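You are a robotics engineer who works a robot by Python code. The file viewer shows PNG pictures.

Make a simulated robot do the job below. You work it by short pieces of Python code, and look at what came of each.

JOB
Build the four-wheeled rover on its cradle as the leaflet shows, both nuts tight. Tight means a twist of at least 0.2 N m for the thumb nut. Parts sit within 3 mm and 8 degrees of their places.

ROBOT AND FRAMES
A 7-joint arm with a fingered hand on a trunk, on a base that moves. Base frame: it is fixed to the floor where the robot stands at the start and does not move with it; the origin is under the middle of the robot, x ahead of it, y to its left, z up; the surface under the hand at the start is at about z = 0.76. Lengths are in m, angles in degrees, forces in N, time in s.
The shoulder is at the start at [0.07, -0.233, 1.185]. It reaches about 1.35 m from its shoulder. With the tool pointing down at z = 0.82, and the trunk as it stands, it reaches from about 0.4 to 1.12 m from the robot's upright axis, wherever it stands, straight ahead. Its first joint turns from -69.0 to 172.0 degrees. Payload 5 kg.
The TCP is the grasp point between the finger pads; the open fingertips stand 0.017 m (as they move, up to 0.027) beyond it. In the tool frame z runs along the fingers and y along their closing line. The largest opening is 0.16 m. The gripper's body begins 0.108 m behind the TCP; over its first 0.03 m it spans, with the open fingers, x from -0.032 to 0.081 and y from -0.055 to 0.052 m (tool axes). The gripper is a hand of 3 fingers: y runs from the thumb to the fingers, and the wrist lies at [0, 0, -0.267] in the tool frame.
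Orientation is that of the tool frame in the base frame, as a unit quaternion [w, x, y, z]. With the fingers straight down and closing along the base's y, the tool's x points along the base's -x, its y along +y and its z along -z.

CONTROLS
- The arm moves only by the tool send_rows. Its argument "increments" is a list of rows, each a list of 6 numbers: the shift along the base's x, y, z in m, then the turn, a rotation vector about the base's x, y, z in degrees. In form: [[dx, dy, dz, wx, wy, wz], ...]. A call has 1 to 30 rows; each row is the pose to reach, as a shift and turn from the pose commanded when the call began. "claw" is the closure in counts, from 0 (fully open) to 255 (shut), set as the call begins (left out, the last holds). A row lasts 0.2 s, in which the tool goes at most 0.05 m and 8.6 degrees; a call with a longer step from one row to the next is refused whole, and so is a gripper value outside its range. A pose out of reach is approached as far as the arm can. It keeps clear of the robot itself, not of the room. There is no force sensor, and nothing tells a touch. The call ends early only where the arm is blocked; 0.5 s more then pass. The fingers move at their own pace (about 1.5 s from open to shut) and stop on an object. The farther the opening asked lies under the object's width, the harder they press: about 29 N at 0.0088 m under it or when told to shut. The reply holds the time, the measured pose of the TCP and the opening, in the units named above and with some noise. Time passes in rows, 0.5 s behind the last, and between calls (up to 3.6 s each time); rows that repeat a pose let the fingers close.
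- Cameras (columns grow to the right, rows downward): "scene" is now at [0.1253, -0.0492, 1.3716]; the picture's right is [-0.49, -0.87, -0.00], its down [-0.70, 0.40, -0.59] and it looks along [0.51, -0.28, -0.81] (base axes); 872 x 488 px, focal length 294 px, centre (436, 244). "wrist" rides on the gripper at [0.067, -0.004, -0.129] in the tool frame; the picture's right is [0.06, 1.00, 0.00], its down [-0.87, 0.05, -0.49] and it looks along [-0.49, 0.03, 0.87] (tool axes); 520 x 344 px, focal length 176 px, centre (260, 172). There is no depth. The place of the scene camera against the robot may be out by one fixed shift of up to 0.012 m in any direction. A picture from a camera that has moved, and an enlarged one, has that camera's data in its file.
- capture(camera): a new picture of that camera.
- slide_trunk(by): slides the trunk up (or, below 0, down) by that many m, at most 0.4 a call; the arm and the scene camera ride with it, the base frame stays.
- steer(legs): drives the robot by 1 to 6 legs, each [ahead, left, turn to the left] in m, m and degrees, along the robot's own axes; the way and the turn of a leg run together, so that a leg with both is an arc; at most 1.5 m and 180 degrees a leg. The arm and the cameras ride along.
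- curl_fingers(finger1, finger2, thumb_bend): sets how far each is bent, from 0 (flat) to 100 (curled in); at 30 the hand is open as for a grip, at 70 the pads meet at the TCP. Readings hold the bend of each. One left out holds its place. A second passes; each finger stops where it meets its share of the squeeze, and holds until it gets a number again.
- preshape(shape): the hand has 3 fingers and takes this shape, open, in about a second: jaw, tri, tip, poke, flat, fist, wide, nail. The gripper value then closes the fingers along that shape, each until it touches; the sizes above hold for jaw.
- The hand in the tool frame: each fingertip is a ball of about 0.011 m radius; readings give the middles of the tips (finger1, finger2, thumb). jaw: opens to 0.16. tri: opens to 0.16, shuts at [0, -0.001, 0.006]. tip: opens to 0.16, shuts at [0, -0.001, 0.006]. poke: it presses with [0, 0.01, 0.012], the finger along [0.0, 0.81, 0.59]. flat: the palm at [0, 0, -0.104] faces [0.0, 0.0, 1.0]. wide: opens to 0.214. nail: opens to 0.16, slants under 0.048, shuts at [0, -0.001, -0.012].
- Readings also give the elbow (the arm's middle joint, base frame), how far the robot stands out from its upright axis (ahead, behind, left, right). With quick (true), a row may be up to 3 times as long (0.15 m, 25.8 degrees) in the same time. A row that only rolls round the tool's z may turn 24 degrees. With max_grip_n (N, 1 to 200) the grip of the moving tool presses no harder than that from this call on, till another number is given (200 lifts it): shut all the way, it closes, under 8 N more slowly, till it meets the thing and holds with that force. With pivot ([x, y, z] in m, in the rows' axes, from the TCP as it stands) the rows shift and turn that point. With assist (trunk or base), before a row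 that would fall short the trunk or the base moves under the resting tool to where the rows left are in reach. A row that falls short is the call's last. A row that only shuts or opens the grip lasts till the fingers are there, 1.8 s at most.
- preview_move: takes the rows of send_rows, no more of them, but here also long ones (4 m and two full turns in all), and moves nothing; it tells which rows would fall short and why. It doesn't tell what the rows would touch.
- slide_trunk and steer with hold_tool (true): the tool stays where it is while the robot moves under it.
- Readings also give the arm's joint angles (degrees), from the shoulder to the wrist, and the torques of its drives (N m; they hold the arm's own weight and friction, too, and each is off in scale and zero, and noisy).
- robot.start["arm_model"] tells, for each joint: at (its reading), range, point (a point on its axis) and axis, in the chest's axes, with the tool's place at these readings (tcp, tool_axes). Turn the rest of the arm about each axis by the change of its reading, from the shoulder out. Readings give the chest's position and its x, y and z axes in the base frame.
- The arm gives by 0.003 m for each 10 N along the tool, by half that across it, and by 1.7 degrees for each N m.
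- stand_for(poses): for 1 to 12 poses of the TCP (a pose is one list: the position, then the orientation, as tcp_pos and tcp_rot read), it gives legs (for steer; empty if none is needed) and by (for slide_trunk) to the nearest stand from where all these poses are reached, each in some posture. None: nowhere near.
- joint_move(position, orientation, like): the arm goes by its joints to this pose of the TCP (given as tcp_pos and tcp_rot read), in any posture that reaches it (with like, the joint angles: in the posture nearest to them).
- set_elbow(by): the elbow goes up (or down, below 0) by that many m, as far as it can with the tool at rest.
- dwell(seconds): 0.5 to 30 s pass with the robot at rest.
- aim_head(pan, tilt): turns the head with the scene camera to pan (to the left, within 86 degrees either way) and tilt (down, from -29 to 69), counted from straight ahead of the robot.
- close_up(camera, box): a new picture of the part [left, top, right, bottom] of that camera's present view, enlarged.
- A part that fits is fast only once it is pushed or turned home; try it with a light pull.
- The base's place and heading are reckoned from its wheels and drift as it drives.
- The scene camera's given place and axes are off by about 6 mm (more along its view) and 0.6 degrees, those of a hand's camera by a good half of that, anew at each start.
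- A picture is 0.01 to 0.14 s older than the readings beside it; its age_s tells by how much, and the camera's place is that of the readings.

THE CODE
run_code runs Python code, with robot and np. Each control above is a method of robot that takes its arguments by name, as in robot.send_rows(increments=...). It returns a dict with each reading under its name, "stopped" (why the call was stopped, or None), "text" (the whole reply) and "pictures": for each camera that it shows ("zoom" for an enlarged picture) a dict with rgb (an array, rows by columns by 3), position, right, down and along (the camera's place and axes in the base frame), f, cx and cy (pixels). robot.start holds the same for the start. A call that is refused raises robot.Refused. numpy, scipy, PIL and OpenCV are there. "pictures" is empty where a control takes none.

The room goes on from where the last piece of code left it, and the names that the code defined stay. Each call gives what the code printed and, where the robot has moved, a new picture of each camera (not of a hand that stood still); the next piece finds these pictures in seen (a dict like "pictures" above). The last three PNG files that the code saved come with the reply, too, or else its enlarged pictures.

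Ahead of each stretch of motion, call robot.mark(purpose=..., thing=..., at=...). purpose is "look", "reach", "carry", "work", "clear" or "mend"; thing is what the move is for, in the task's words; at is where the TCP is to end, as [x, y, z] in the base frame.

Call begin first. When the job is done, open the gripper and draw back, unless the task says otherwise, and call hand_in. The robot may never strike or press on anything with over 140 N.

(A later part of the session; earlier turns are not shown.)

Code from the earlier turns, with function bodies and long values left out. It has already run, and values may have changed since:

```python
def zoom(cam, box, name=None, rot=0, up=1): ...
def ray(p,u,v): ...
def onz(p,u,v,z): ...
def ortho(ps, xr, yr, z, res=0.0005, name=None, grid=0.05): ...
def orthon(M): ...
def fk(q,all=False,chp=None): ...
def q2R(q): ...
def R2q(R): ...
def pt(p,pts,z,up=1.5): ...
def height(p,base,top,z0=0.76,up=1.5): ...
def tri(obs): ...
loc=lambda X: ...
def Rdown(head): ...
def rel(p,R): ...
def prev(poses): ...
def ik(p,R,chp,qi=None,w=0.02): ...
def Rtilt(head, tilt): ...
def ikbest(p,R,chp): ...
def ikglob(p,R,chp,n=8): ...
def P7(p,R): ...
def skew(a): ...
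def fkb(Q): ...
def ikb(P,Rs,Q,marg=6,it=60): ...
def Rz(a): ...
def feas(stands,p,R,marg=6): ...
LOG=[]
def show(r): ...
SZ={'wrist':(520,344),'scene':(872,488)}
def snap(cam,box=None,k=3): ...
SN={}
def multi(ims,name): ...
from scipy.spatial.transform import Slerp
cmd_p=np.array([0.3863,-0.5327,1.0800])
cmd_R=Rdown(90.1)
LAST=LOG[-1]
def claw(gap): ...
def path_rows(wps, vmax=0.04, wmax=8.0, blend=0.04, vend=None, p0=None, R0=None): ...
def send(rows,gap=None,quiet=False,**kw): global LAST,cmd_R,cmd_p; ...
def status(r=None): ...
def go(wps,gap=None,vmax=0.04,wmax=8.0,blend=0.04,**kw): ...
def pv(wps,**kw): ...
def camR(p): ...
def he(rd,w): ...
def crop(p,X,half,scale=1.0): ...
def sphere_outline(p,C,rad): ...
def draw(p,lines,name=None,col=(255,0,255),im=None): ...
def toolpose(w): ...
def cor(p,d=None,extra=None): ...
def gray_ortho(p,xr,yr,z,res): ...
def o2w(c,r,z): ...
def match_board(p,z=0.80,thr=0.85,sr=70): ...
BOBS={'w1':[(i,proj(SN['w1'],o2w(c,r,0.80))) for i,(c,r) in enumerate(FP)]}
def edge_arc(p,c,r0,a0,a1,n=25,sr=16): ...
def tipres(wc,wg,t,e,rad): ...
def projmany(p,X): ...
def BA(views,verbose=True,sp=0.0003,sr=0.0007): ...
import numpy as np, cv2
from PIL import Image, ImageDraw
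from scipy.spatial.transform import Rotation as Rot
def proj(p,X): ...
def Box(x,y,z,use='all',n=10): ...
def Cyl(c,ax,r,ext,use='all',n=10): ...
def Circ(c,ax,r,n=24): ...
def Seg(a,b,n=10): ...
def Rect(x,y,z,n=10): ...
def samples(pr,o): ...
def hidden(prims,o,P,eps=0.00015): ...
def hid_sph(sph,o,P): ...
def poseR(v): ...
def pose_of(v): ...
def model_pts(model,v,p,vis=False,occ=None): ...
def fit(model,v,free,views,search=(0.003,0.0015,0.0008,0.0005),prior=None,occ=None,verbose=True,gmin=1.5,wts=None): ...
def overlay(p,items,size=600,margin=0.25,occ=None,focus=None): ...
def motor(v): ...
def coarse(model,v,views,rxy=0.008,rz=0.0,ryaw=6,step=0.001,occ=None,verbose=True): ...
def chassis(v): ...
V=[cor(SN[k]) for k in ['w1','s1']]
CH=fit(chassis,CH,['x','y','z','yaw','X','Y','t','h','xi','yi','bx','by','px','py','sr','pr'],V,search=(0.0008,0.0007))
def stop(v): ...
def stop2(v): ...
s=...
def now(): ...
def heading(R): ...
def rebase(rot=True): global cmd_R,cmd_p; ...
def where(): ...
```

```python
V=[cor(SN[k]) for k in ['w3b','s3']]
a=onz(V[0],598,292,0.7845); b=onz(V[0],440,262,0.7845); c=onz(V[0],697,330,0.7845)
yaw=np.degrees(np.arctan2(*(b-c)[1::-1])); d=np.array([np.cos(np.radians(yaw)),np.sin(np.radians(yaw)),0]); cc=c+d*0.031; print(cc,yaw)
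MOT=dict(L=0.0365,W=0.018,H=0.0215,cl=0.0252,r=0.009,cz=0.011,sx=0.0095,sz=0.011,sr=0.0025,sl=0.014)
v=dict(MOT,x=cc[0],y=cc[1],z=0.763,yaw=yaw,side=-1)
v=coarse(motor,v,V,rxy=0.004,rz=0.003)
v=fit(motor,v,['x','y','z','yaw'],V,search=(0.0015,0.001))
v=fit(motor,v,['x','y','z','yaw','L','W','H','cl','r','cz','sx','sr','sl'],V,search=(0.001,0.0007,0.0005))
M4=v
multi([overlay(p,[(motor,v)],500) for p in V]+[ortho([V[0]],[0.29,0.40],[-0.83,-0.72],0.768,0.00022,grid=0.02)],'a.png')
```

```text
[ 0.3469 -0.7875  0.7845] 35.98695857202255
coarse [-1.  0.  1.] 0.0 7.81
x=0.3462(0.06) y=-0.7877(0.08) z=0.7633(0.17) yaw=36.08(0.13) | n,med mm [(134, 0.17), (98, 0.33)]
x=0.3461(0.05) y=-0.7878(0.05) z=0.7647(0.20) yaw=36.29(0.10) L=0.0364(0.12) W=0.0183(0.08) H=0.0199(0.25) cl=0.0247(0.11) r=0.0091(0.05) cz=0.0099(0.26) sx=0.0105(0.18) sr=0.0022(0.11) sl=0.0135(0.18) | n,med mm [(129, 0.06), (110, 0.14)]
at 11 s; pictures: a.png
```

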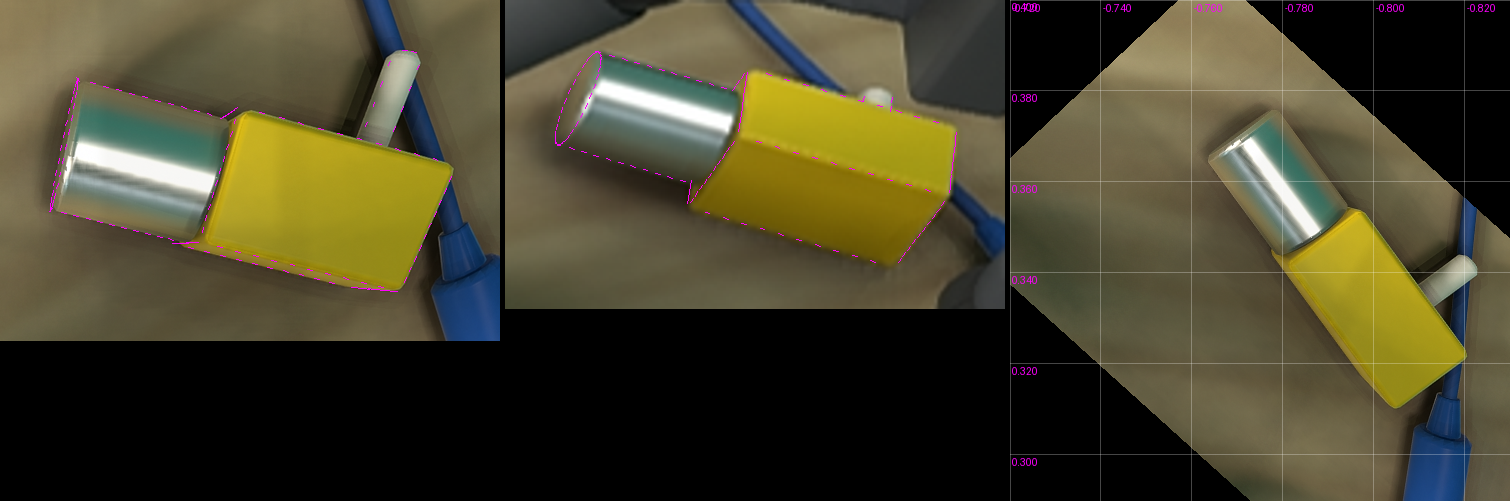

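```python
def toolray(p,u,v):
    tp,tR=toolpose(p); o,d=ray(cor(p),u,v); return tR.T@(o-tp),tR.T@d
def ontoolx(p,u,v,x):
    o,d=toolray(p,u,v); return o+d*(x-o[0])/d[0]
for nm,(u,v),x in [('thumb dip',(518,483),0.013),('thumb pip',(335,570),0.016),('f1 dip',(1058,452),0.028),('f1 pip',(1197,545),0.029)]:
    print(nm,ontoolx(SN['w2'],u,v,x))
tp,tR=toolpose(SN['w3b']); S=cor(SN['s3'])
for nm,(u,v),x in [('thumb dip',(337,486),-0.013),('thumb pip',(340,410),-0.016),('f2 dip',(704,597),-0.028),('f2 pip',(779,524),-0.029)]:
    o,d=ray(S,u/1.5,v/1.5); o=tR.T@(o-tp); d=tR.T@d; print(nm,o+d*(x-o[0])/d[0])
def box(v): return [Box((-v['L']/2,v['L']/2),(-v['W']/2,v['W']/2),(0,v['H']))]
V=[cor(SN[k]) for k in ['w1','s1','s3','w2']]
P=[onz(V[0],u*1.5,w*1.5,0.79) for u,w in [(176,270),(250,326),(218,362),(147,306)]]; print(P)
c=np.mean(P,0); d=P[1]-P[0]+P[2]-P[3]
v=dict(x=c[0],y=c[1],z=0.7635,yaw=np.degrees(np.arctan2(d[1],d[0])),L=0.056,W=0.035,H=0.027)
v=coarse(box,v,V[:2],rxy=0.004,rz=0.002); v=fit(box,v,['x','y','yaw','L','W','H'],V,search=(0.003,0.002,0.001)); BAT=v
multi([overlay(p,[(box,v)],380) for p in V],'a.png')
```

```text
thumb dip [ 0.013  -0.0584 -0.0213]
thumb pip [ 0.016  -0.0699 -0.061 ]
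f1 dip [ 0.028   0.0634 -0.0201]
f1 pip [ 0.029   0.0667 -0.0602]
thumb dip [-0.013  -0.0591 -0.0236]
thumb pip [-0.016  -0.0735 -0.0627]
f2 dip [-0.028   0.0634 -0.0215]
f2 pip [-0.029   0.0662 -0.0634]
[array([ 0.4071, -0.7728,  0.79  ]), array([ 0.4431, -0.7289,  0.79  ]), array([ 0.4716, -0.7571,  0.79  ]), array([ 0.4332, -0.7989,  0.79  ])]
coarse [ 2. -3. -2.] -2.0 6.12
x=0.4417(0.10) y=-0.7690(0.16) yaw=47.19(0.20) L=0.0573(0.11) W=0.0364(0.21) H=0.0246(0.20) | n,med mm [(82, 0.18), (71, 0.12), (66, 0.15), (44, 0.46)]
at 11 s; pictures: a.png
```

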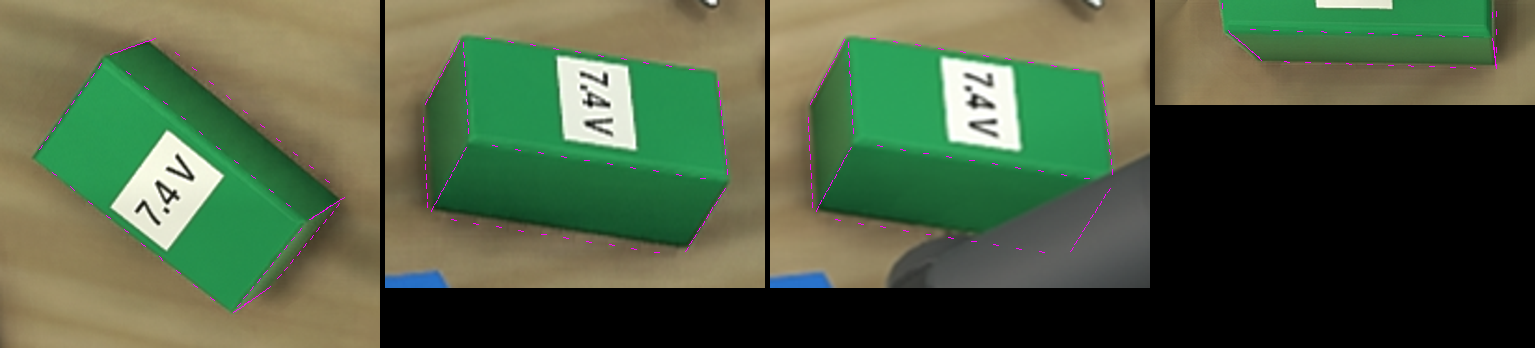

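```python
def dirv(a): return np.array([np.cos(np.radians(a)),np.sin(np.radians(a)),0])
def hand_sph(tp,tR,tips):
    out=[]
    for i,t in enumerate(tips):
        x=[0.015,-0.015,0][i]; sg=1 if i<2 else -1; y=abs(t[1])
        dip=np.array([x,sg*(y+(0.011 if i<2 else 0.006)+max(0,0.052-y)*0.15),-0.0215]); pip=np.array([x,sg*(0.0665+(0 if i<2 else 0.005)-(0.052-y)*0.5),-0.062]); base=np.array([x,sg*0.04,-0.11]); tip=np.array([x,t[1],t[2]])
        for a,b,r0,r1 in [(tip,dip,0.012,0.016),(dip,pip,0.016,0.019),(pip,base,0.019,0.018)]:
            for s in np.linspace(0,1,6): out.append((tp+tR@(a+(b-a)*s),r0+(r1-r0)*s))
    for x in (-0.01,0.01):
        for y in (-0.025,0,0.025):
            for z in (-0.135,-0.16): out.append((tp+tR@np.array([x,y,z]),0.028))
    return out
def look(cam,X=None,half=0.05,k=None,key=None):
    """corrected mosaic round world point X (half: half-size in m)"""
    global LASTPOSE
    p0=cor(dict(zoom(cam,[0,0,*SZ[cam]]),cam=cam))
    if X is None: bx=None; k=k or 3
    else:
        X=np.atleast_2d(X); C=np.array([x+half*np.array([a,b,c*0.3]) for x in X for a in(-1,1) for b in(-1,1) for c in (-1,1)]); uv=proj(p0,C); bx=[*uv.min(0),*uv.max(0)]
    k=k or (6 if cam=='scene' else 4)
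    p=snap(cam,bx,k)
    tp,tR=toolpose(p) if cam=='wrist' else now()
    p['sph']=hand_sph(tp,tR,LAST['fingertips']); p['tool']=(tp,tR)
    if key: SN[key]=p
    return cor(p)
rebase()
robot.mark(purpose='mend',thing='motor',at=[0.348,-0.786,0.7855])
d=dirv(36.3); T=np.array([0.3461,-0.7878,0.7855])+d*0.0025+dirv(126.3)*0.001
r=go([(cmd_p+[0,0,0.04],cmd_R),(T+[0,0,0.04],Rdown(216.3)),(T+[0,0,0.02],Rdown(216.3))],gap=0.068,vmax=0.03,blend=0.015)
where()
w=look('wrist',T,0.05,key='w4')
v=fit(motor,M4,['x','y','z','yaw'],[w],search=(0.002,0.001,0.0007))
overlay(w,[(motor,v)],900,1.0).save('a.png')
```

```text
rebase [-1.57  0.17  0.38] [ 0.1  -0.01  0.06]
t 12.9 tcp [0.3497, -0.7866, 0.8034] err mm [ 2.2 -1.1 -2.1] deg [ 0.31  0.36 -0.3 ] gap 0.0666 [53.0, 53.0, 53.0] [[0.015, 0.0439, 0.0074], [-0.0155, 0.0449, 0.0068], [0.0002, -0.0449, 0.0047]]
   q [-12.0, 103.3, -32.8, 89.5, -45.2, 13.1, -123.7] tq [15.44, 52.51, 9.98, -1.55, 0.03, -0.28, -0.1] chest [-0.0755, 0.11, 1.3538]
at [ 0.3474 -0.7845  0.8037] off mm [-0.11  1.03 -1.85] deg [ 0.23  0.45 -0.35]
x=0.3447(0.11) y=-0.7885(0.11) z=0.7615(0.34) yaw=36.18(0.18) | n,med mm [(137, 0.11)]
at 13 s; pictures: scene, wrist, a.png
```

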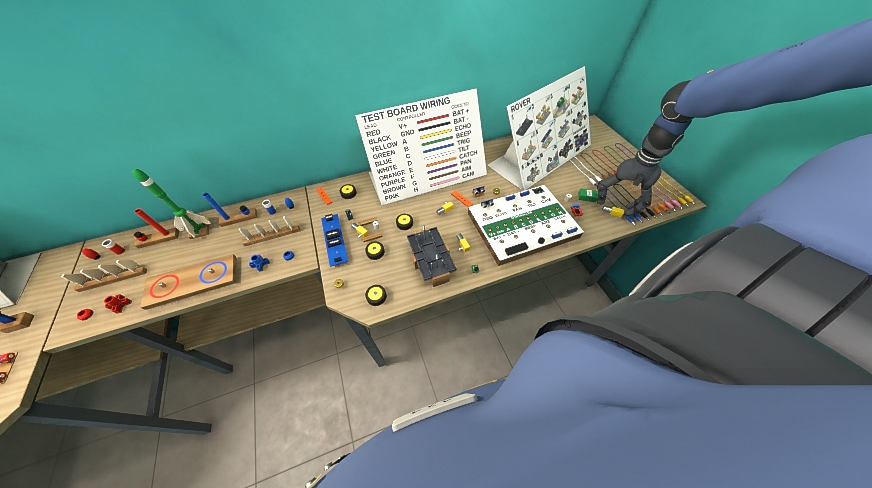

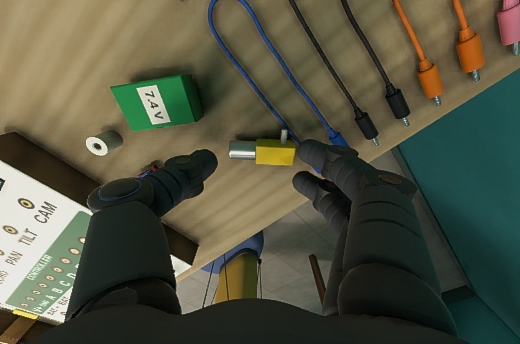

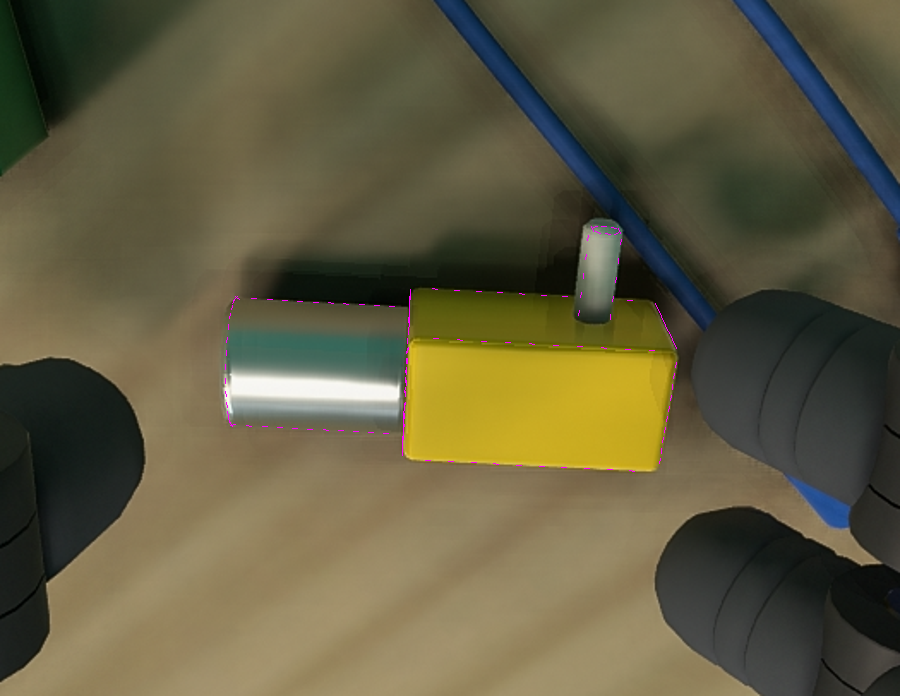

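```python
print(SN['w4']['position'],seen['wrist']['position'],toolpose(seen['wrist'])[0]); where()
for key in ['w4','w3b','s3']:
    v=fit(motor,dict(M4),['x','y','yaw'],[cor(SN[key])],search=(0.002,0.001,0.0007))
s=look('scene',T,0.05,key='s4')
v=fit(motor,dict(M4),['x','y','z','yaw','L','W','H','cl'],[cor(SN[k]) for k in ['w4','w3b','s3']],search=(0.002,0.001,0.0007))
SN['w4f']=snap('wrist',[0,100,200,300],3)
BOBS['w4f']=match_board(SN['w4f']); print(len(BOBS['w4f']))
BA(['w1','w2','s1','w4f'])
```

```text
[ 0.3914 -0.8366  0.9319] [ 0.3914 -0.8366  0.9319] [ 0.3474 -0.7845  0.8037]
at [ 0.3474 -0.7845  0.8037] off mm [-0.11  1.03 -1.85] deg [ 0.23  0.45 -0.35]
x=0.3455(0.07) y=-0.7896(0.07) yaw=36.65(0.22) | n,med mm [(114, 0.15)]
x=0.3461(0.04) y=-0.7878(0.04) yaw=36.29(0.09) | n,med mm [(131, 0.05)]
x=0.3461(0.09) y=-0.7877(0.11) yaw=36.46(0.32) | n,med mm [(110, 0.15)]
x=0.3458(0.05) y=-0.7880(0.05) z=0.7646(0.13) yaw=36.39(0.10) L=0.0351(0.10) W=0.0184(0.07) H=0.0198(0.17) cl=0.0257(0.13) | n,med mm [(97, 0.18), (134, 0.08), (91, 0.16)]
28
dw [ 2.8396 -1.197  -2.9103] [0.0566 0.0017 0.1467] sd [0.2769 0.3662 1.2213] [0.0416 0.0938 0.1485]
ds [-0.4142 -0.6109  3.8674] [-0.4956 -0.2633  0.0541]
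zb 0.798155741418435 0.0012242206340025413 rad 0.010886970697590844
w1 [-0.0221  0.2044 -0.4863] [0.0339 0.0285 0.0354] 0.013
w2 [-0.5244 -0.0703 -0.0403] [ 0.0095  0.019  -0.0353] 0.016
s1 [ 0.0016 -0.0006 -0.0016] [0.0014 0.0008 0.0003] 0.02
w4f [ 0.7986 -0.1059  2.2287] [ 0.0106 -0.0158 -0.0016] 0.044
[array([-0.3 ,  0.08,  0.09, -0.06, -0.31]), array([-0.61, -0.1 ,  0.01, -0.01, -0.24]), array([ 0.24,  0.08, -0.07,  0.31,  0.47])]
at 13 s; pictures: 153_zoom.png, 154_zoom.png, 155_zoom.png
```

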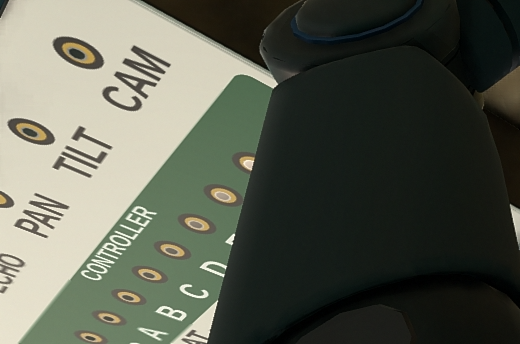

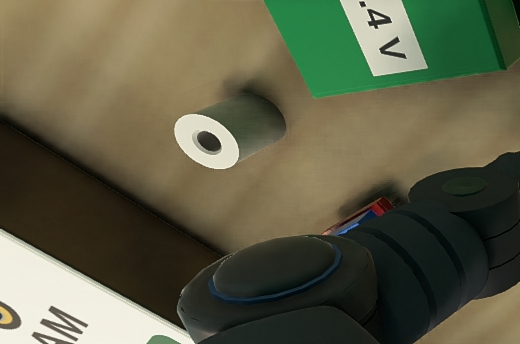

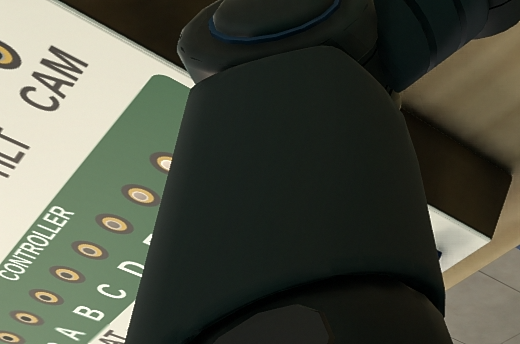

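```python
def path_rows(wps,vmax=0.04,wmax=8.0,blend=0.04,p0=None,R0=None,r0=2.0,r1=4.0,hold=0):
    P=[cmd_p if p0 is None else p0]+[np.array(w[0],float) for w in wps]; Rs=[cmd_R if R0 is None else R0]+[w[1] for w in wps]
    pts=[P[0]]; rots=[Rs[0]]; s=[0.]
    for i in range(1,len(P)):
        vm=wps[i-1][2] if len(wps[i-1])>2 else vmax
        rv=Rot.from_matrix(Rs[i]@Rs[i-1].T).as_rotvec(); a=np.degrees(np.linalg.norm(rv))
        L=max(np.linalg.norm(P[i]-P[i-1])/vm,a/wmax,1e-3); n=max(2,int(L*20))
        for k in range(1,n+1):
            pts.append(P[i-1]+(P[i]-P[i-1])*k/n); rots.append(Rot.from_rotvec(rv*k/n).as_matrix()@Rs[i-1]); s.append(s[-1]+L/n)
    pts=np.array(pts); s=np.array(s); T=s[-1]
    k=min(1,2*T/(r0+r1)); k=max(k,min(1,np.sqrt(2*T/(r0+r1)))); a,b=r0*k,r1*k; D=max(T+(a+b)/2,a+b); n=max(1,int(np.ceil(D)))
    tt=np.linspace(0,D,n*50+1); ss=lambda x:0.5-0.5*np.cos(np.pi*np.clip(x,0,1))
    v=ss(tt/a)*ss((D-tt)/b); u=np.r_[0,np.cumsum((v[1:]+v[:-1])/2)]; u=u/u[-1]*T
    out=[]; sl=Slerp(s,Rot.from_matrix(np.array(rots)))
    for k in range(1,n+1):
        x=min(u[k*50],T); h=min(blend/vmax,x,T-x); xs=np.linspace(x-h,x+h,21)
        out.append((np.array([np.interp(xs,s,pts[:,j]).mean() for j in range(3)]),sl(np.clip(xs,0,T)).mean().as_matrix()))
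    return out+[out[-1]]*hold
def go(wps,gap=None,vmax=0.04,wmax=8.0,blend=0.04,r0=2.0,r1=4.0,hold=0,**kw): return send(path_rows(wps,vmax,wmax,blend,r0=r0,r1=r1,hold=hold),gap,**kw)
r=go([(T+[-0.0005,0,0.0005],Rdown(216.3))],vmax=0.01)
where()
w=look('wrist',T,0.05,key='w5')
v=fit(motor,M4,['x','y','yaw'],[w],search=(0.002,0.001,0.0007))
def intool(v,pose=None):
    tp,tR=pose or now(); p,R=pose_of(v); return tR.T@(p-tp),tR.T@R
print(intool(v)[0])
overlay(w,[(motor,v)],800,0.8).save('a.png')
```

```text
t 14.0 tcp [0.3483, -0.7867, 0.7854] err mm [ 1.3 -1.2 -0.6] deg [ 0.16  0.31 -0.3 ] gap 0.0668 [53.0, 53.0, 53.0] [[0.0154, 0.0451, 0.0068], [-0.0155, 0.0449, 0.0068], [0.0002, -0.0449, 0.0047]]
   q [-13.4, 101.2, -31.0, 88.3, -45.8, 11.7, -124.7] tq [15.68, 51.58, 10.5, -0.73, 0.09, -0.39, -0.12] chest [-0.0756, 0.1101, 1.3538]
at [ 0.3477 -0.7869  0.7857] off mm [ 0.69 -1.35 -0.3 ] deg [ 0.11  0.4  -0.34]
x=0.3448(0.12) y=-0.7894(0.14) yaw=37.75(0.34) | n,med mm [(82, 0.16)]
[0.0004 0.0037 0.021 ]
at 14 s; pictures: scene, wrist, a.png
```

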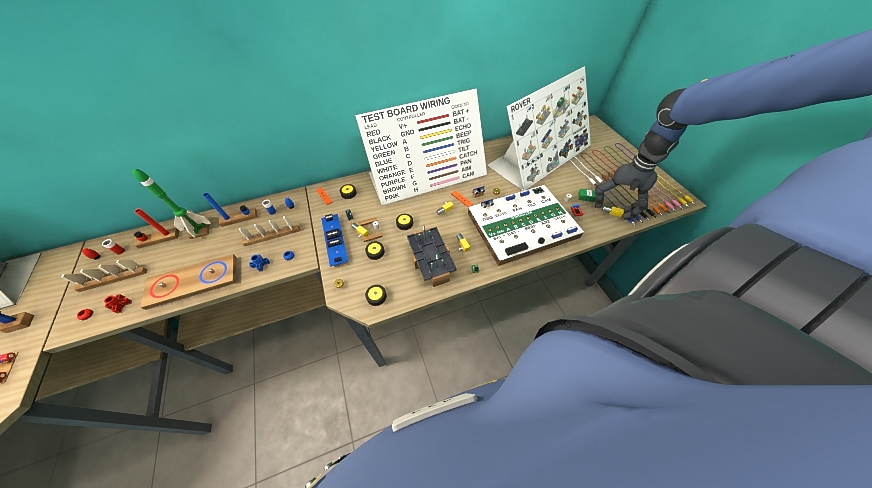

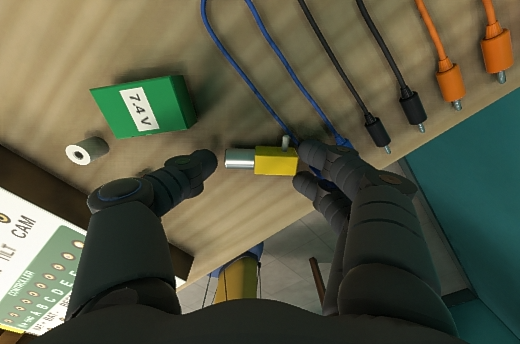

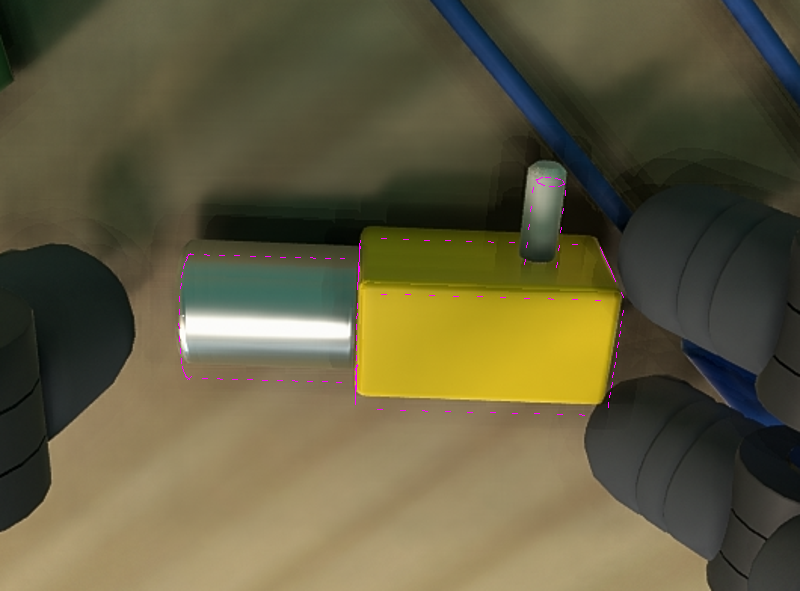

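```python
def grip(gap,n=None,rows=1):
    kw={} if n is None else dict(max_grip_n=n)
    return send([(cmd_p.copy(),cmd_R.copy())]*rows,gap,**kw)
def locate(model,v,views,free=('x','y','yaw'),rxy=0.004,rz=0,ryaw=4,occ=None,prior=None,search=(0.001,0.0007,0.0005)):
    v=coarse(model,v,views,rxy=rxy,rz=rz,ryaw=ryaw if 'yaw' in free else 0,step=0.0007 if rxy<0.006 else 0.001,occ=occ)
    return fit(model,v,list(free),views,search=search,occ=occ,prior=prior)
r=grip(0,10)
where()
w=look('wrist',T,0.05,key='w6'); s=look('scene',T,0.05,key='s6')
v=locate(motor,M4,[w])
v2=locate(motor,v,[w,s],free=('x','y','z','yaw','pitch','roll'),rxy=0.001)
print(intool(v)[0],intool(v2)[0])
multi([overlay(p,[(motor,v2)],700,0.8) for p in (w,s)],'a.png')
```

```text
t 14.9 tcp [0.3481, -0.7866, 0.7853] err mm [ 1.1 -1.1 -0.7] deg [ 0.    0.26 -0.3 ] gap 0.0568 [55.0, 56.0, 56.0] [[0.0147, 0.0405, 0.0075], [-0.0148, 0.0391, 0.006], [-0.0007, -0.0406, 0.0061]]
   q [-13.4, 101.2, -31.1, 88.4, -45.8, 11.7, -124.7] tq [14.7, 51.47, 10.52, -1.57, 0.06, -0.3, -0.2] chest [-0.0756, 0.1103, 1.3538]
at [ 0.3475 -0.7867  0.7857] off mm [ 0.52 -1.2  -0.33] deg [ 0.08  0.39 -0.35]
coarse [ 2.3 -0.5  0. ] 2.0 4.17
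x=0.3479(0.06) y=-0.7886(0.06) yaw=38.43(0.20) | n,med mm [(89, 0.1)]
coarse [0.4 0.4 0. ] 0.0 6.55
x=0.3481(0.11) y=-0.7879(0.10) z=0.7637(0.13) yaw=37.40(0.19) pitch=-1.70(0.32) roll=-0.02(0.50) | n,med mm [(114, 0.09), (45, 0.4)]
[0.0019 0.0007 0.021 ] [0.0014 0.0002 0.022 ]
at 15 s; pictures: scene, wrist, a.png
```

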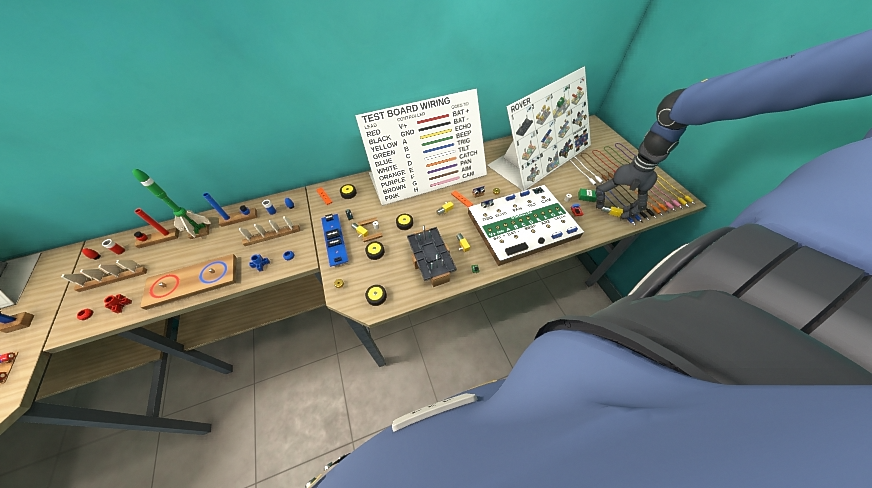

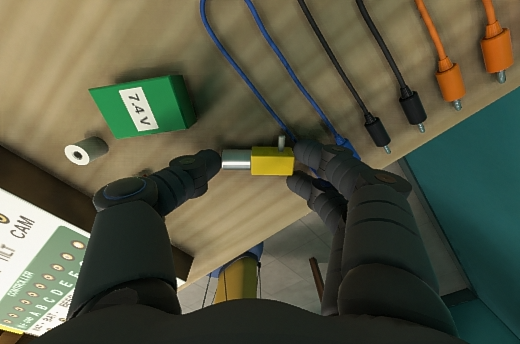

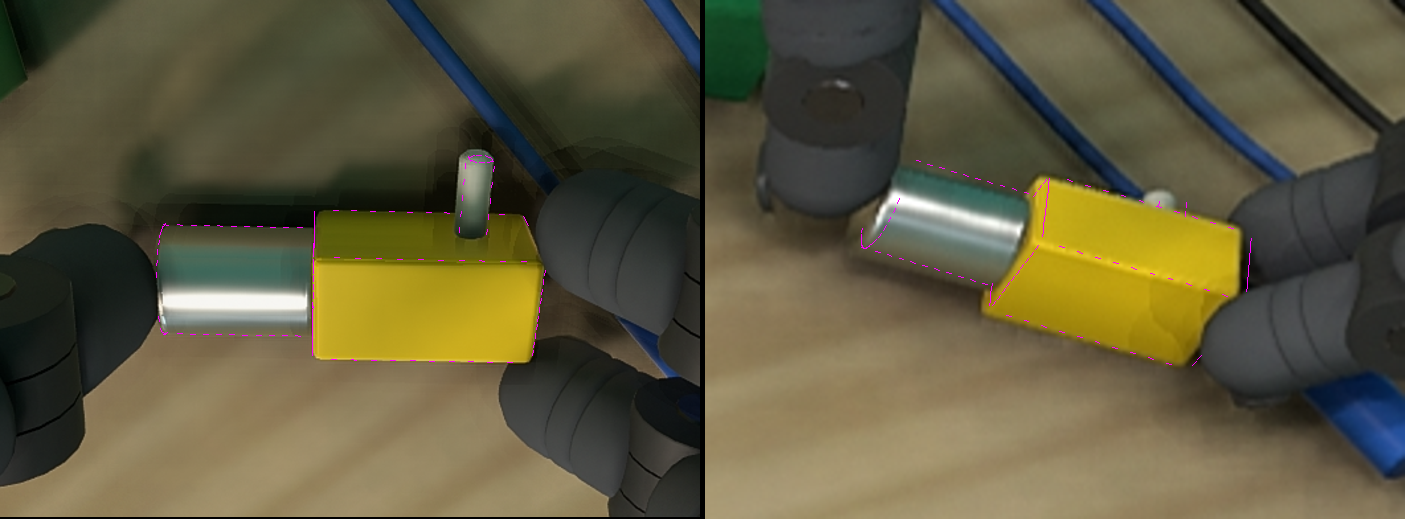

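```python
def chp(x,y,z=0):
    p,R=pose_of(CH); return p+R@np.array([x,y,z])
P_NR=chp(-0.048,-0.0364,-0.006); print(P_NR)
robot.mark(purpose='carry',thing='motor',at=[float(x) for x in P_NR+[0,0,0.022]])
rebase()
R1=Rdown(CH['yaw']+180-1.4)
r=go([(cmd_p+[0,0,0.025],cmd_R,0.02),(cmd_p+[0,0.03,0.085],cmd_R),([P_NR[0]-0.005,P_NR[1]-0.04,0.875],R1),([P_NR[0],P_NR[1],0.855],R1,0.02)],vmax=0.045,hold=1)
where()
w=look('wrist',None,k=3,key='w7'); s=look('scene',[chp(0,0),[0.45,-0.55,0.8]],0.12,key='s7')
Image.fromarray(w['rgb']).save('a.png')
```

```text
[ 0.4314 -0.1815  0.8052]
rebase [ 0.52 -1.2  -0.33] [ 0.08  0.39 -0.35]
t 20.1 tcp [0.432, -0.182, 0.8548] err mm [ 0.6 -0.5 -0.2] deg [-0.01 -0.16  0.53] gap 0.055 [55.0, 57.0, 56.0] [[0.0153, 0.0404, 0.0061], [-0.0149, 0.0357, 0.0061], [-0.0004, -0.0395, 0.0048]]
   q [-64.4, 136.8, 30.7, 133.0, -47.1, -11.7, -5.1] tq [37.32, 10.3, 9.21, 5.13, 0.09, -0.24, -0.16] chest [-0.0742, 0.114, 1.3565]
at [ 0.431  -0.1801  0.8556] off mm [-0.43  1.45  0.57] deg [-0.04 -0.14  0.4 ]
at 20 s; pictures: scene, wrist, a.png
```

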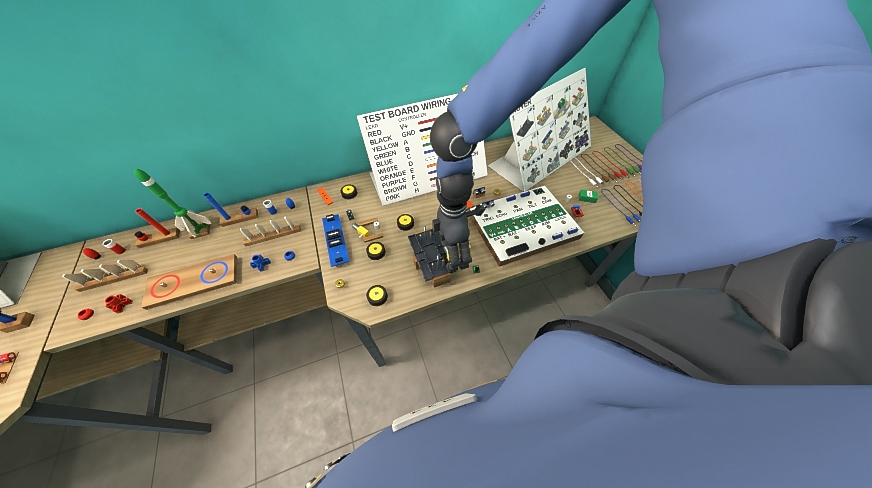

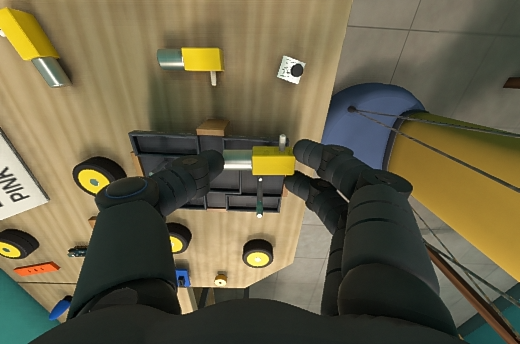

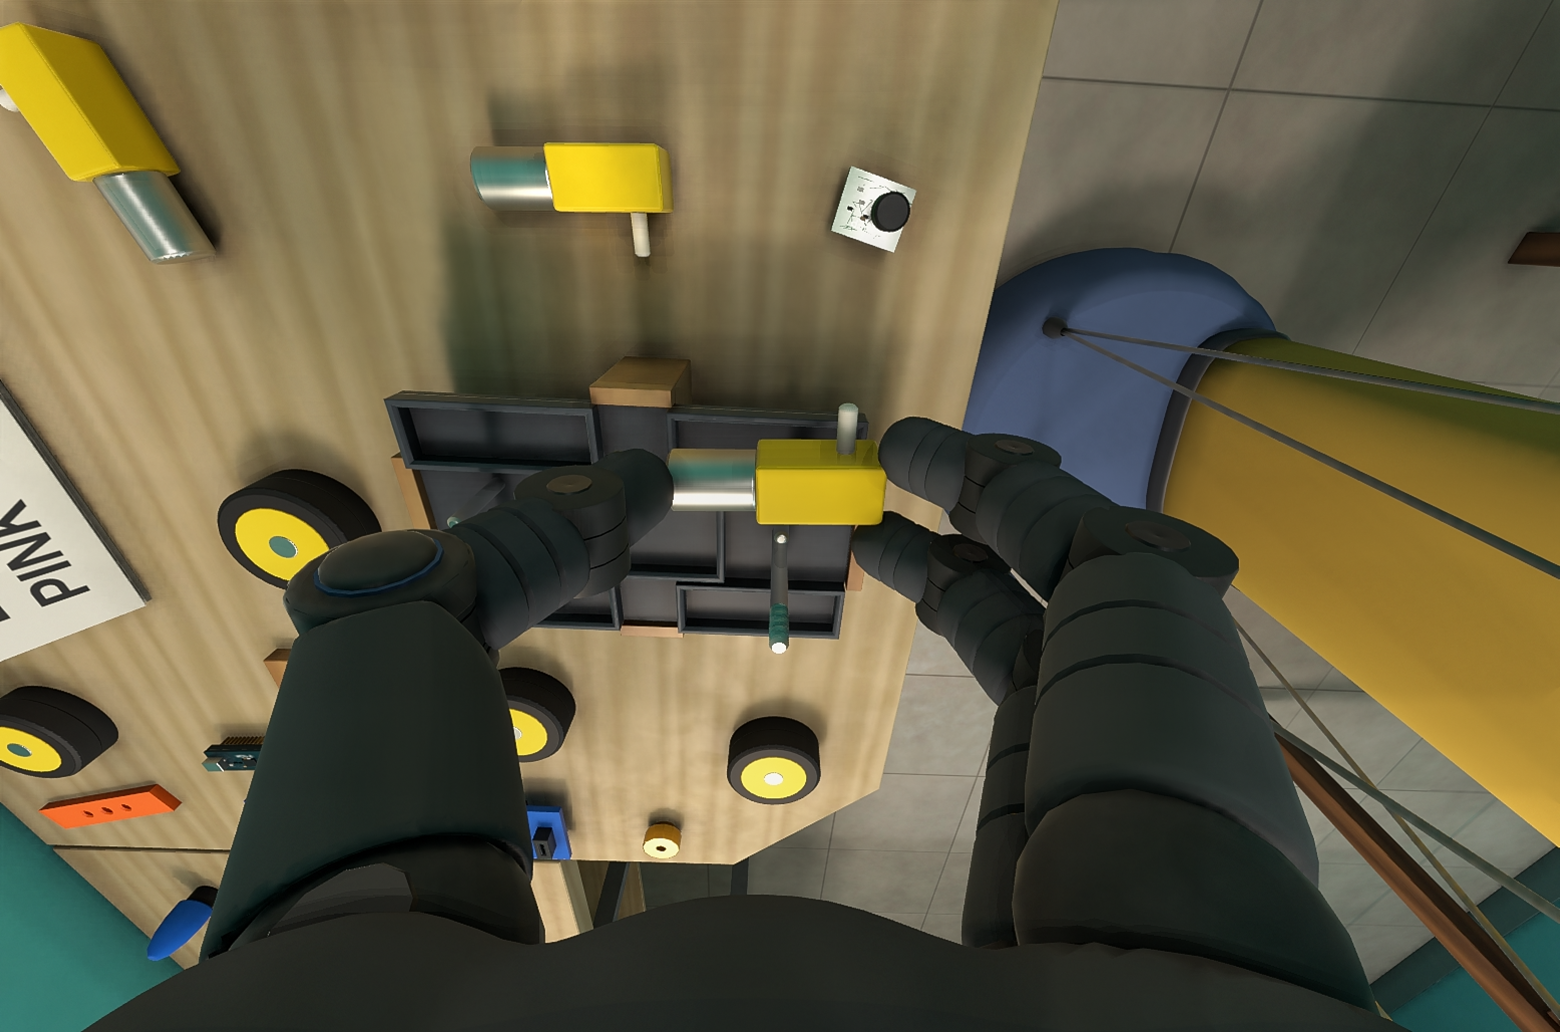

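```python
wz=look('wrist',chp(0,0),0.09,k=5,key='w7z')
def carried(v,pose0,pose1):
    p,R=pose_of(v); tp0,tR0=pose0; tp1,tR1=pose1; p=tp1+tR1@(tR0.T@(p-tp0)); R=tR1@tR0.T@R
    y,pi,ro=Rot.from_matrix(R).as_euler('ZYX',degrees=True); return dict(v,x=p[0],y=p[1],z=p[2],yaw=y,pitch=pi,roll=ro)
vm=carried(dict(v,pitch=0,roll=0),SN['w6']['tool'],wz['tool'])
vm=locate(motor,vm,[wz],ryaw=6)
vm2=fit(motor,vm,['x','y','z','yaw','pitch','roll'],[wz],search=(0.001,0.0007,0.0005))
print(intool(vm,wz['tool'])[0],intool(vm2,wz['tool'])[0])
c1=locate(chassis,CH,[wz],free=('x','y','yaw'),rxy=0.003,ryaw=0,occ=[(motor,vm2)])
c2=fit(chassis,c1,['x','y','z','yaw'],[wz],search=(0.001,0.0007,0.0005),occ=[(motor,vm2)])
c3=locate(chassis,CH,[s],free=('x','y','yaw'),rxy=0.003,ryaw=0,occ=[(motor,vm2)])
overlay(wz,[(chassis,c2),(motor,vm2)],1400,0.2).save('a.png')
BOBS['s7']=match_board(SN['s7']); print(len(BOBS['s7']))
_=BA(['w1','w2','s1','s7'])
```

```text
coarse [-0.5  0.2  0. ] 0.0 4.69
x=0.4294(0.07) y=-0.1819(0.05) yaw=-6.46(0.15) | n,med mm [(101, 0.09)]
x=0.4292(0.18) y=-0.1817(0.17) z=0.8338(0.30) yaw=-6.23(0.36) pitch=-0.09(0.71) roll=-1.47(0.48) | n,med mm [(101, 0.1)]
[0.002  0.0014 0.021 ] [0.0018 0.0015 0.0218]
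coarse [1.2 2.6 0. ] 0 3.44
x=0.4854(0.04) y=-0.1499(0.09) yaw=-8.28(0.08) | n,med mm [(141, 0.15)]
x=0.4854(0.06) y=-0.1499(0.12) z=0.8113(0.16) yaw=-8.10(0.08) | n,med mm [(143, 0.12)]
coarse [-0.2 -0.2  0. ] 0 3.35
x=0.4843(0.11) y=-0.1529(0.06) yaw=-8.54(0.05) | n,med mm [(305, 0.25)]
88
dw [ 2.5787 -1.1201 -2.9761] [ 0.0645  0.1064 -0.036 ] sd [0.291  0.3748 1.142 ] [0.0525 0.0982 0.1506]
ds [ 2.6377 -0.4014  3.7799] [-0.5102 -0.3972 -0.1231]
zb 0.7990441150428009 0.0012976712899928457 rad 0.010855192881388307
w1 [-0.0284  0.1095 -0.3347] [0.0255 0.0244 0.0417] 0.015
w2 [ 0.0278 -0.1069  0.3414] [ 0.0255  0.0016 -0.0293] 0.02
s1 [-0.0609  0.0418 -0.009 ] [-0.0002  0.0032  0.    ] 0.016
s7 [ 0.0615 -0.0439  0.0073] [ 0.0015 -0.0024  0.001 ] 0.015
[array([-0.14,  0.22,  0.18, -0.03, -0.35]), array([-0.49, -0.05, -0.01, -0.09, -0.34]), array([ 0.41,  0.1 , -0.18,  0.12,  0.26])]
at 20 s; pictures: a.png
```

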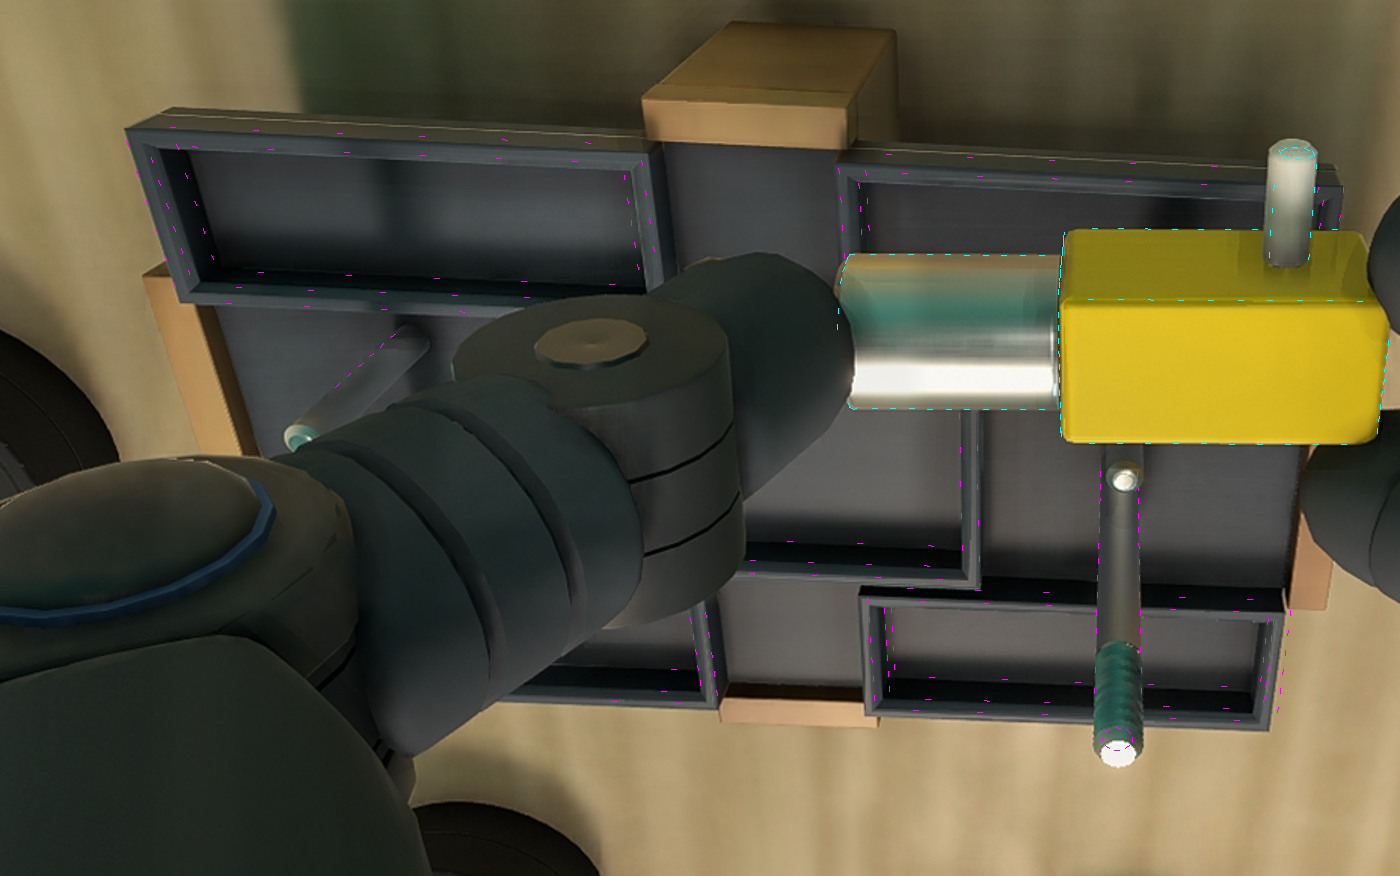

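```python
def wait(s=0.5):
    global LAST
    LAST=robot.dwell(seconds=s); LOG.append(LAST); status(); return LAST
wait(1.0); where()
wz2=look('wrist',chp(0,0),0.10,k=5,key='w8z')
vm=locate(motor,carried(vm,wz['tool'],wz2['tool']),[wz2],ryaw=2,rxy=0.002)
print(intool(vm,wz2['tool'])[0])
c1=locate(chassis,CH,[wz2],free=('x','y','yaw'),rxy=0.003,ryaw=0,occ=[(motor,vm)])
c2=fit(chassis,c1,['x','y','z','yaw'],[wz2],search=(0.001,0.0007,0.0005),occ=[(motor,vm)])
im=Image.fromarray(crop(wz2,chp(0.048,-0.036),(260,130),3)['rgb']); im.save('a.png')
```

```text
t 21.1 tcp [0.4321, -0.182, 0.8548] err mm [ 0.7 -0.5 -0.2] deg [-0.01 -0.16  0.53] gap 0.055 [55.0, 57.0, 56.0] [[0.0153, 0.0404, 0.0061], [-0.0149, 0.0357, 0.0061], [-0.0004, -0.0395, 0.0048]]
   q [-64.4, 136.8, 30.7, 133.0, -47.1, -11.8, -5.1] tq [37.77, 9.97, 8.55, 5.62, 0.06, -0.28, -0.2] chest [-0.0741, 0.1141, 1.3565]
at [ 0.4311 -0.1801  0.8555] off mm [-0.31  1.4   0.49] deg [-0.02 -0.15  0.4 ]
coarse [0.1 0.1 0. ] 0.0 4.75
x=0.4295(0.07) y=-0.1819(0.05) yaw=-6.50(0.15) | n,med mm [(103, 0.07)]
[0.002  0.0014 0.021 ]
coarse [0.5 2.6 0. ] 0 3.46
x=0.4850(0.04) y=-0.1498(0.07) yaw=-8.85(0.06) | n,med mm [(168, 0.11)]
x=0.4852(0.05) y=-0.1494(0.10) z=0.8106(0.13) yaw=-8.88(0.06) | n,med mm [(173, 0.09)]
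at 21 s; pictures: scene, wrist, a.png
```

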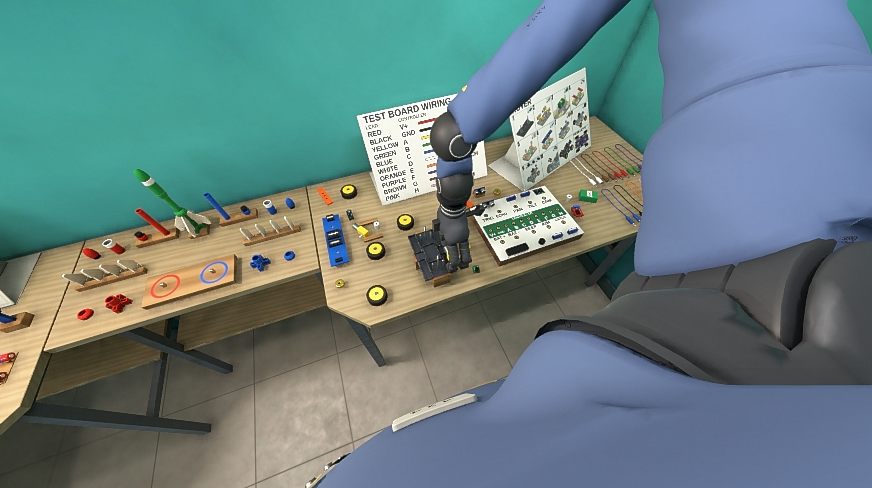

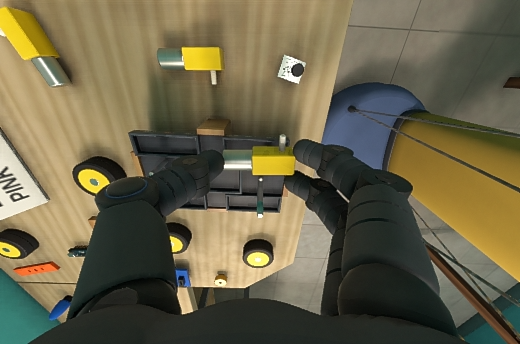

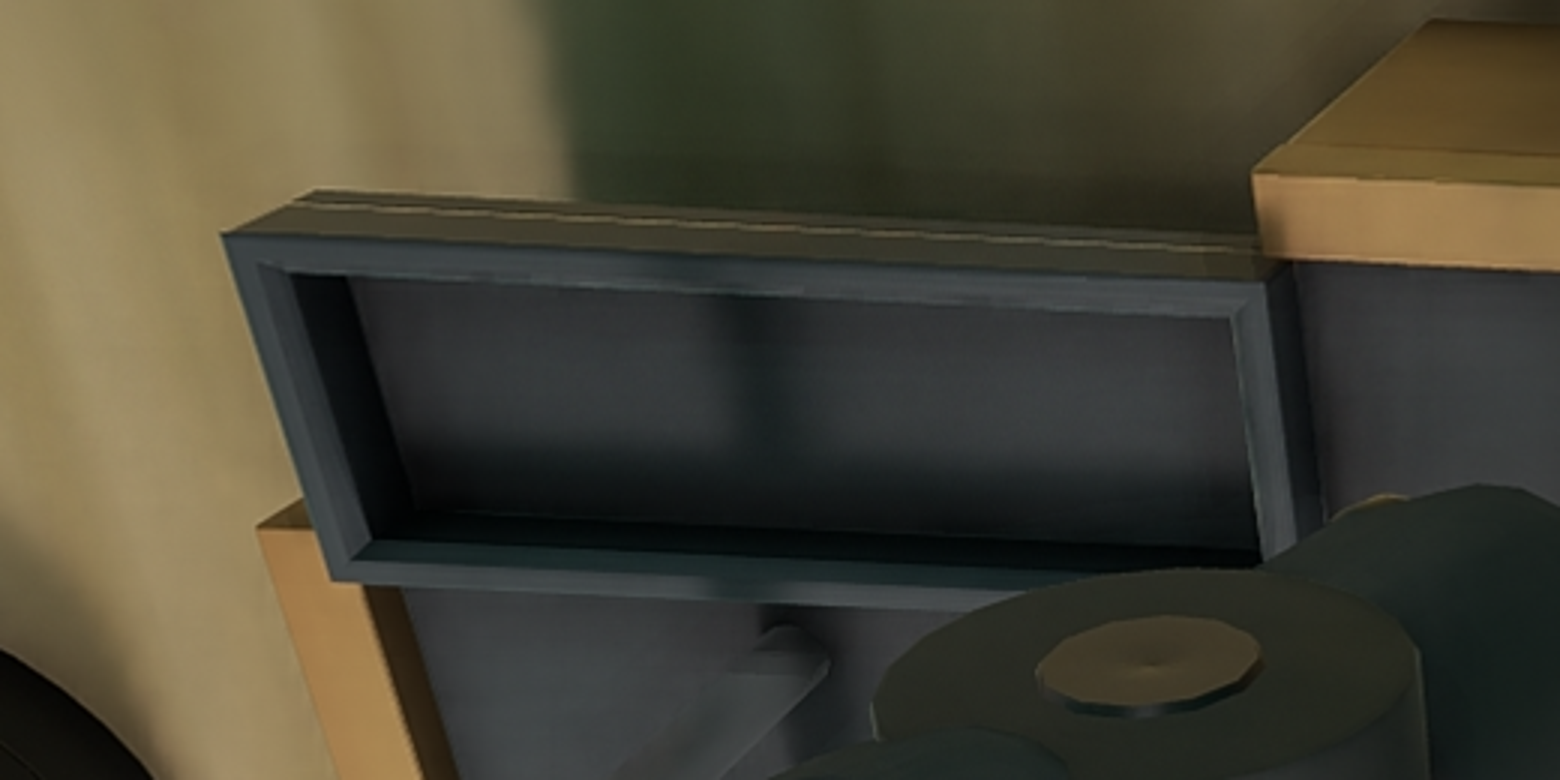

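```python
def chassis(v):
    X,Y,t,h,c=v['X'],v['Y'],v['t'],v['h'],v['c']; xi,yi=v['xi'],v['yi']; out=[]; e=v['e']
    def pocket(x,y):
        o=Rect(x,y,-c,7)+Rect((x[0]-t,x[1]+t),(y[0]-t,y[1]+t),0,9)+Rect(x,y,-h,4)
        for z,tt in (((-h,-c),0),((-c,0),t*0.6)):
            o+=[Box((x[0]-t,x[0]-tt),(y[0]-t,y[1]+t),z,'none'),Box((x[1]+tt,x[1]+t),(y[0]-t,y[1]+t),z,'none'),Box((x[0]-t,x[1]+t),(y[0]-t,y[0]-tt),z,'none'),Box((x[0]-t,x[1]+t),(y[1]+tt,y[1]+t),z,'none')]
        return o
    for sx in (1,-1):
        for sy in (1,-1): out+=pocket(sorted((sx*xi,sx*X)),sorted((sy*yi,sy*Y)))
    out+=pocket((-v['bx'],v['bx']),(-v['by'],v['by']))
    out+=[Box((-X-t,X+t),(-Y-t,Y+t),(-h-e,-h),'none')]+Rect((-X-t,X+t),(-Y-t,Y+t),-h-e,14)
    for sx in (1,-1):
        out+=[Cyl((sx*v['px'],0,0),2,v['sr'],(-h,v['sh']-0.002),'side',14),Circ((sx*v['px'],0,v['sh']),2,v['tr'],12)]
        for sy in (1,-1): out+=[Cyl((sx*v['px'],sy*v['py'],0),2,v['pr'],(-h,v['ph']-0.002),'side',8)]
    return out
v=dict(c2,c=0.0012,e=0.003,X=0.0795,xi=0.0165,Y=0.0463,yi=0.0265,t=0.003,bx=0.0286,by=0.0184,h=0.006,tr=0.0019,sh=0.0605)
occ=[(motor,vm)]
v=fit(chassis,v,['x','y','z','yaw'],[wz2],search=(0.0008,0.0005),occ=occ)
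v=fit(chassis,v,['x','y','z','yaw','Y','t','h','c','e','xi','yi','bx','by','px','py','sr','pr','sh','tr'],[wz2],search=(0.0006,0.0005,0.0004),occ=occ)
CH2=v
overlay(wz2,[(chassis,v),(motor,vm)],1500,0.1).save('a.png')
```

```text
x=0.4853(0.05) y=-0.1488(0.09) z=0.8100(0.12) yaw=-8.88(0.06) | n,med mm [(205, 0.11)]
x=0.4856(0.08) y=-0.1486(0.13) z=0.8096(0.19) yaw=-8.83(0.05) Y=0.0461(0.09) t=0.0031(0.07) h=0.0043(0.23) c=0.0009(0.19) e=0.0055(0.42) xi=0.0165(0.09) yi=0.0270(0.15) bx=0.0289(0.11) by=0.0178(0.17) px=0.0538(0.08) py=0.0156(0.49) sr=0.0029(0.06) pr=0.0026(0.11) sh=0.0609(0.18) tr=0.0020(0.08) | n,med mm [(235, 0.06)]
at 21 s; pictures: a.png
```

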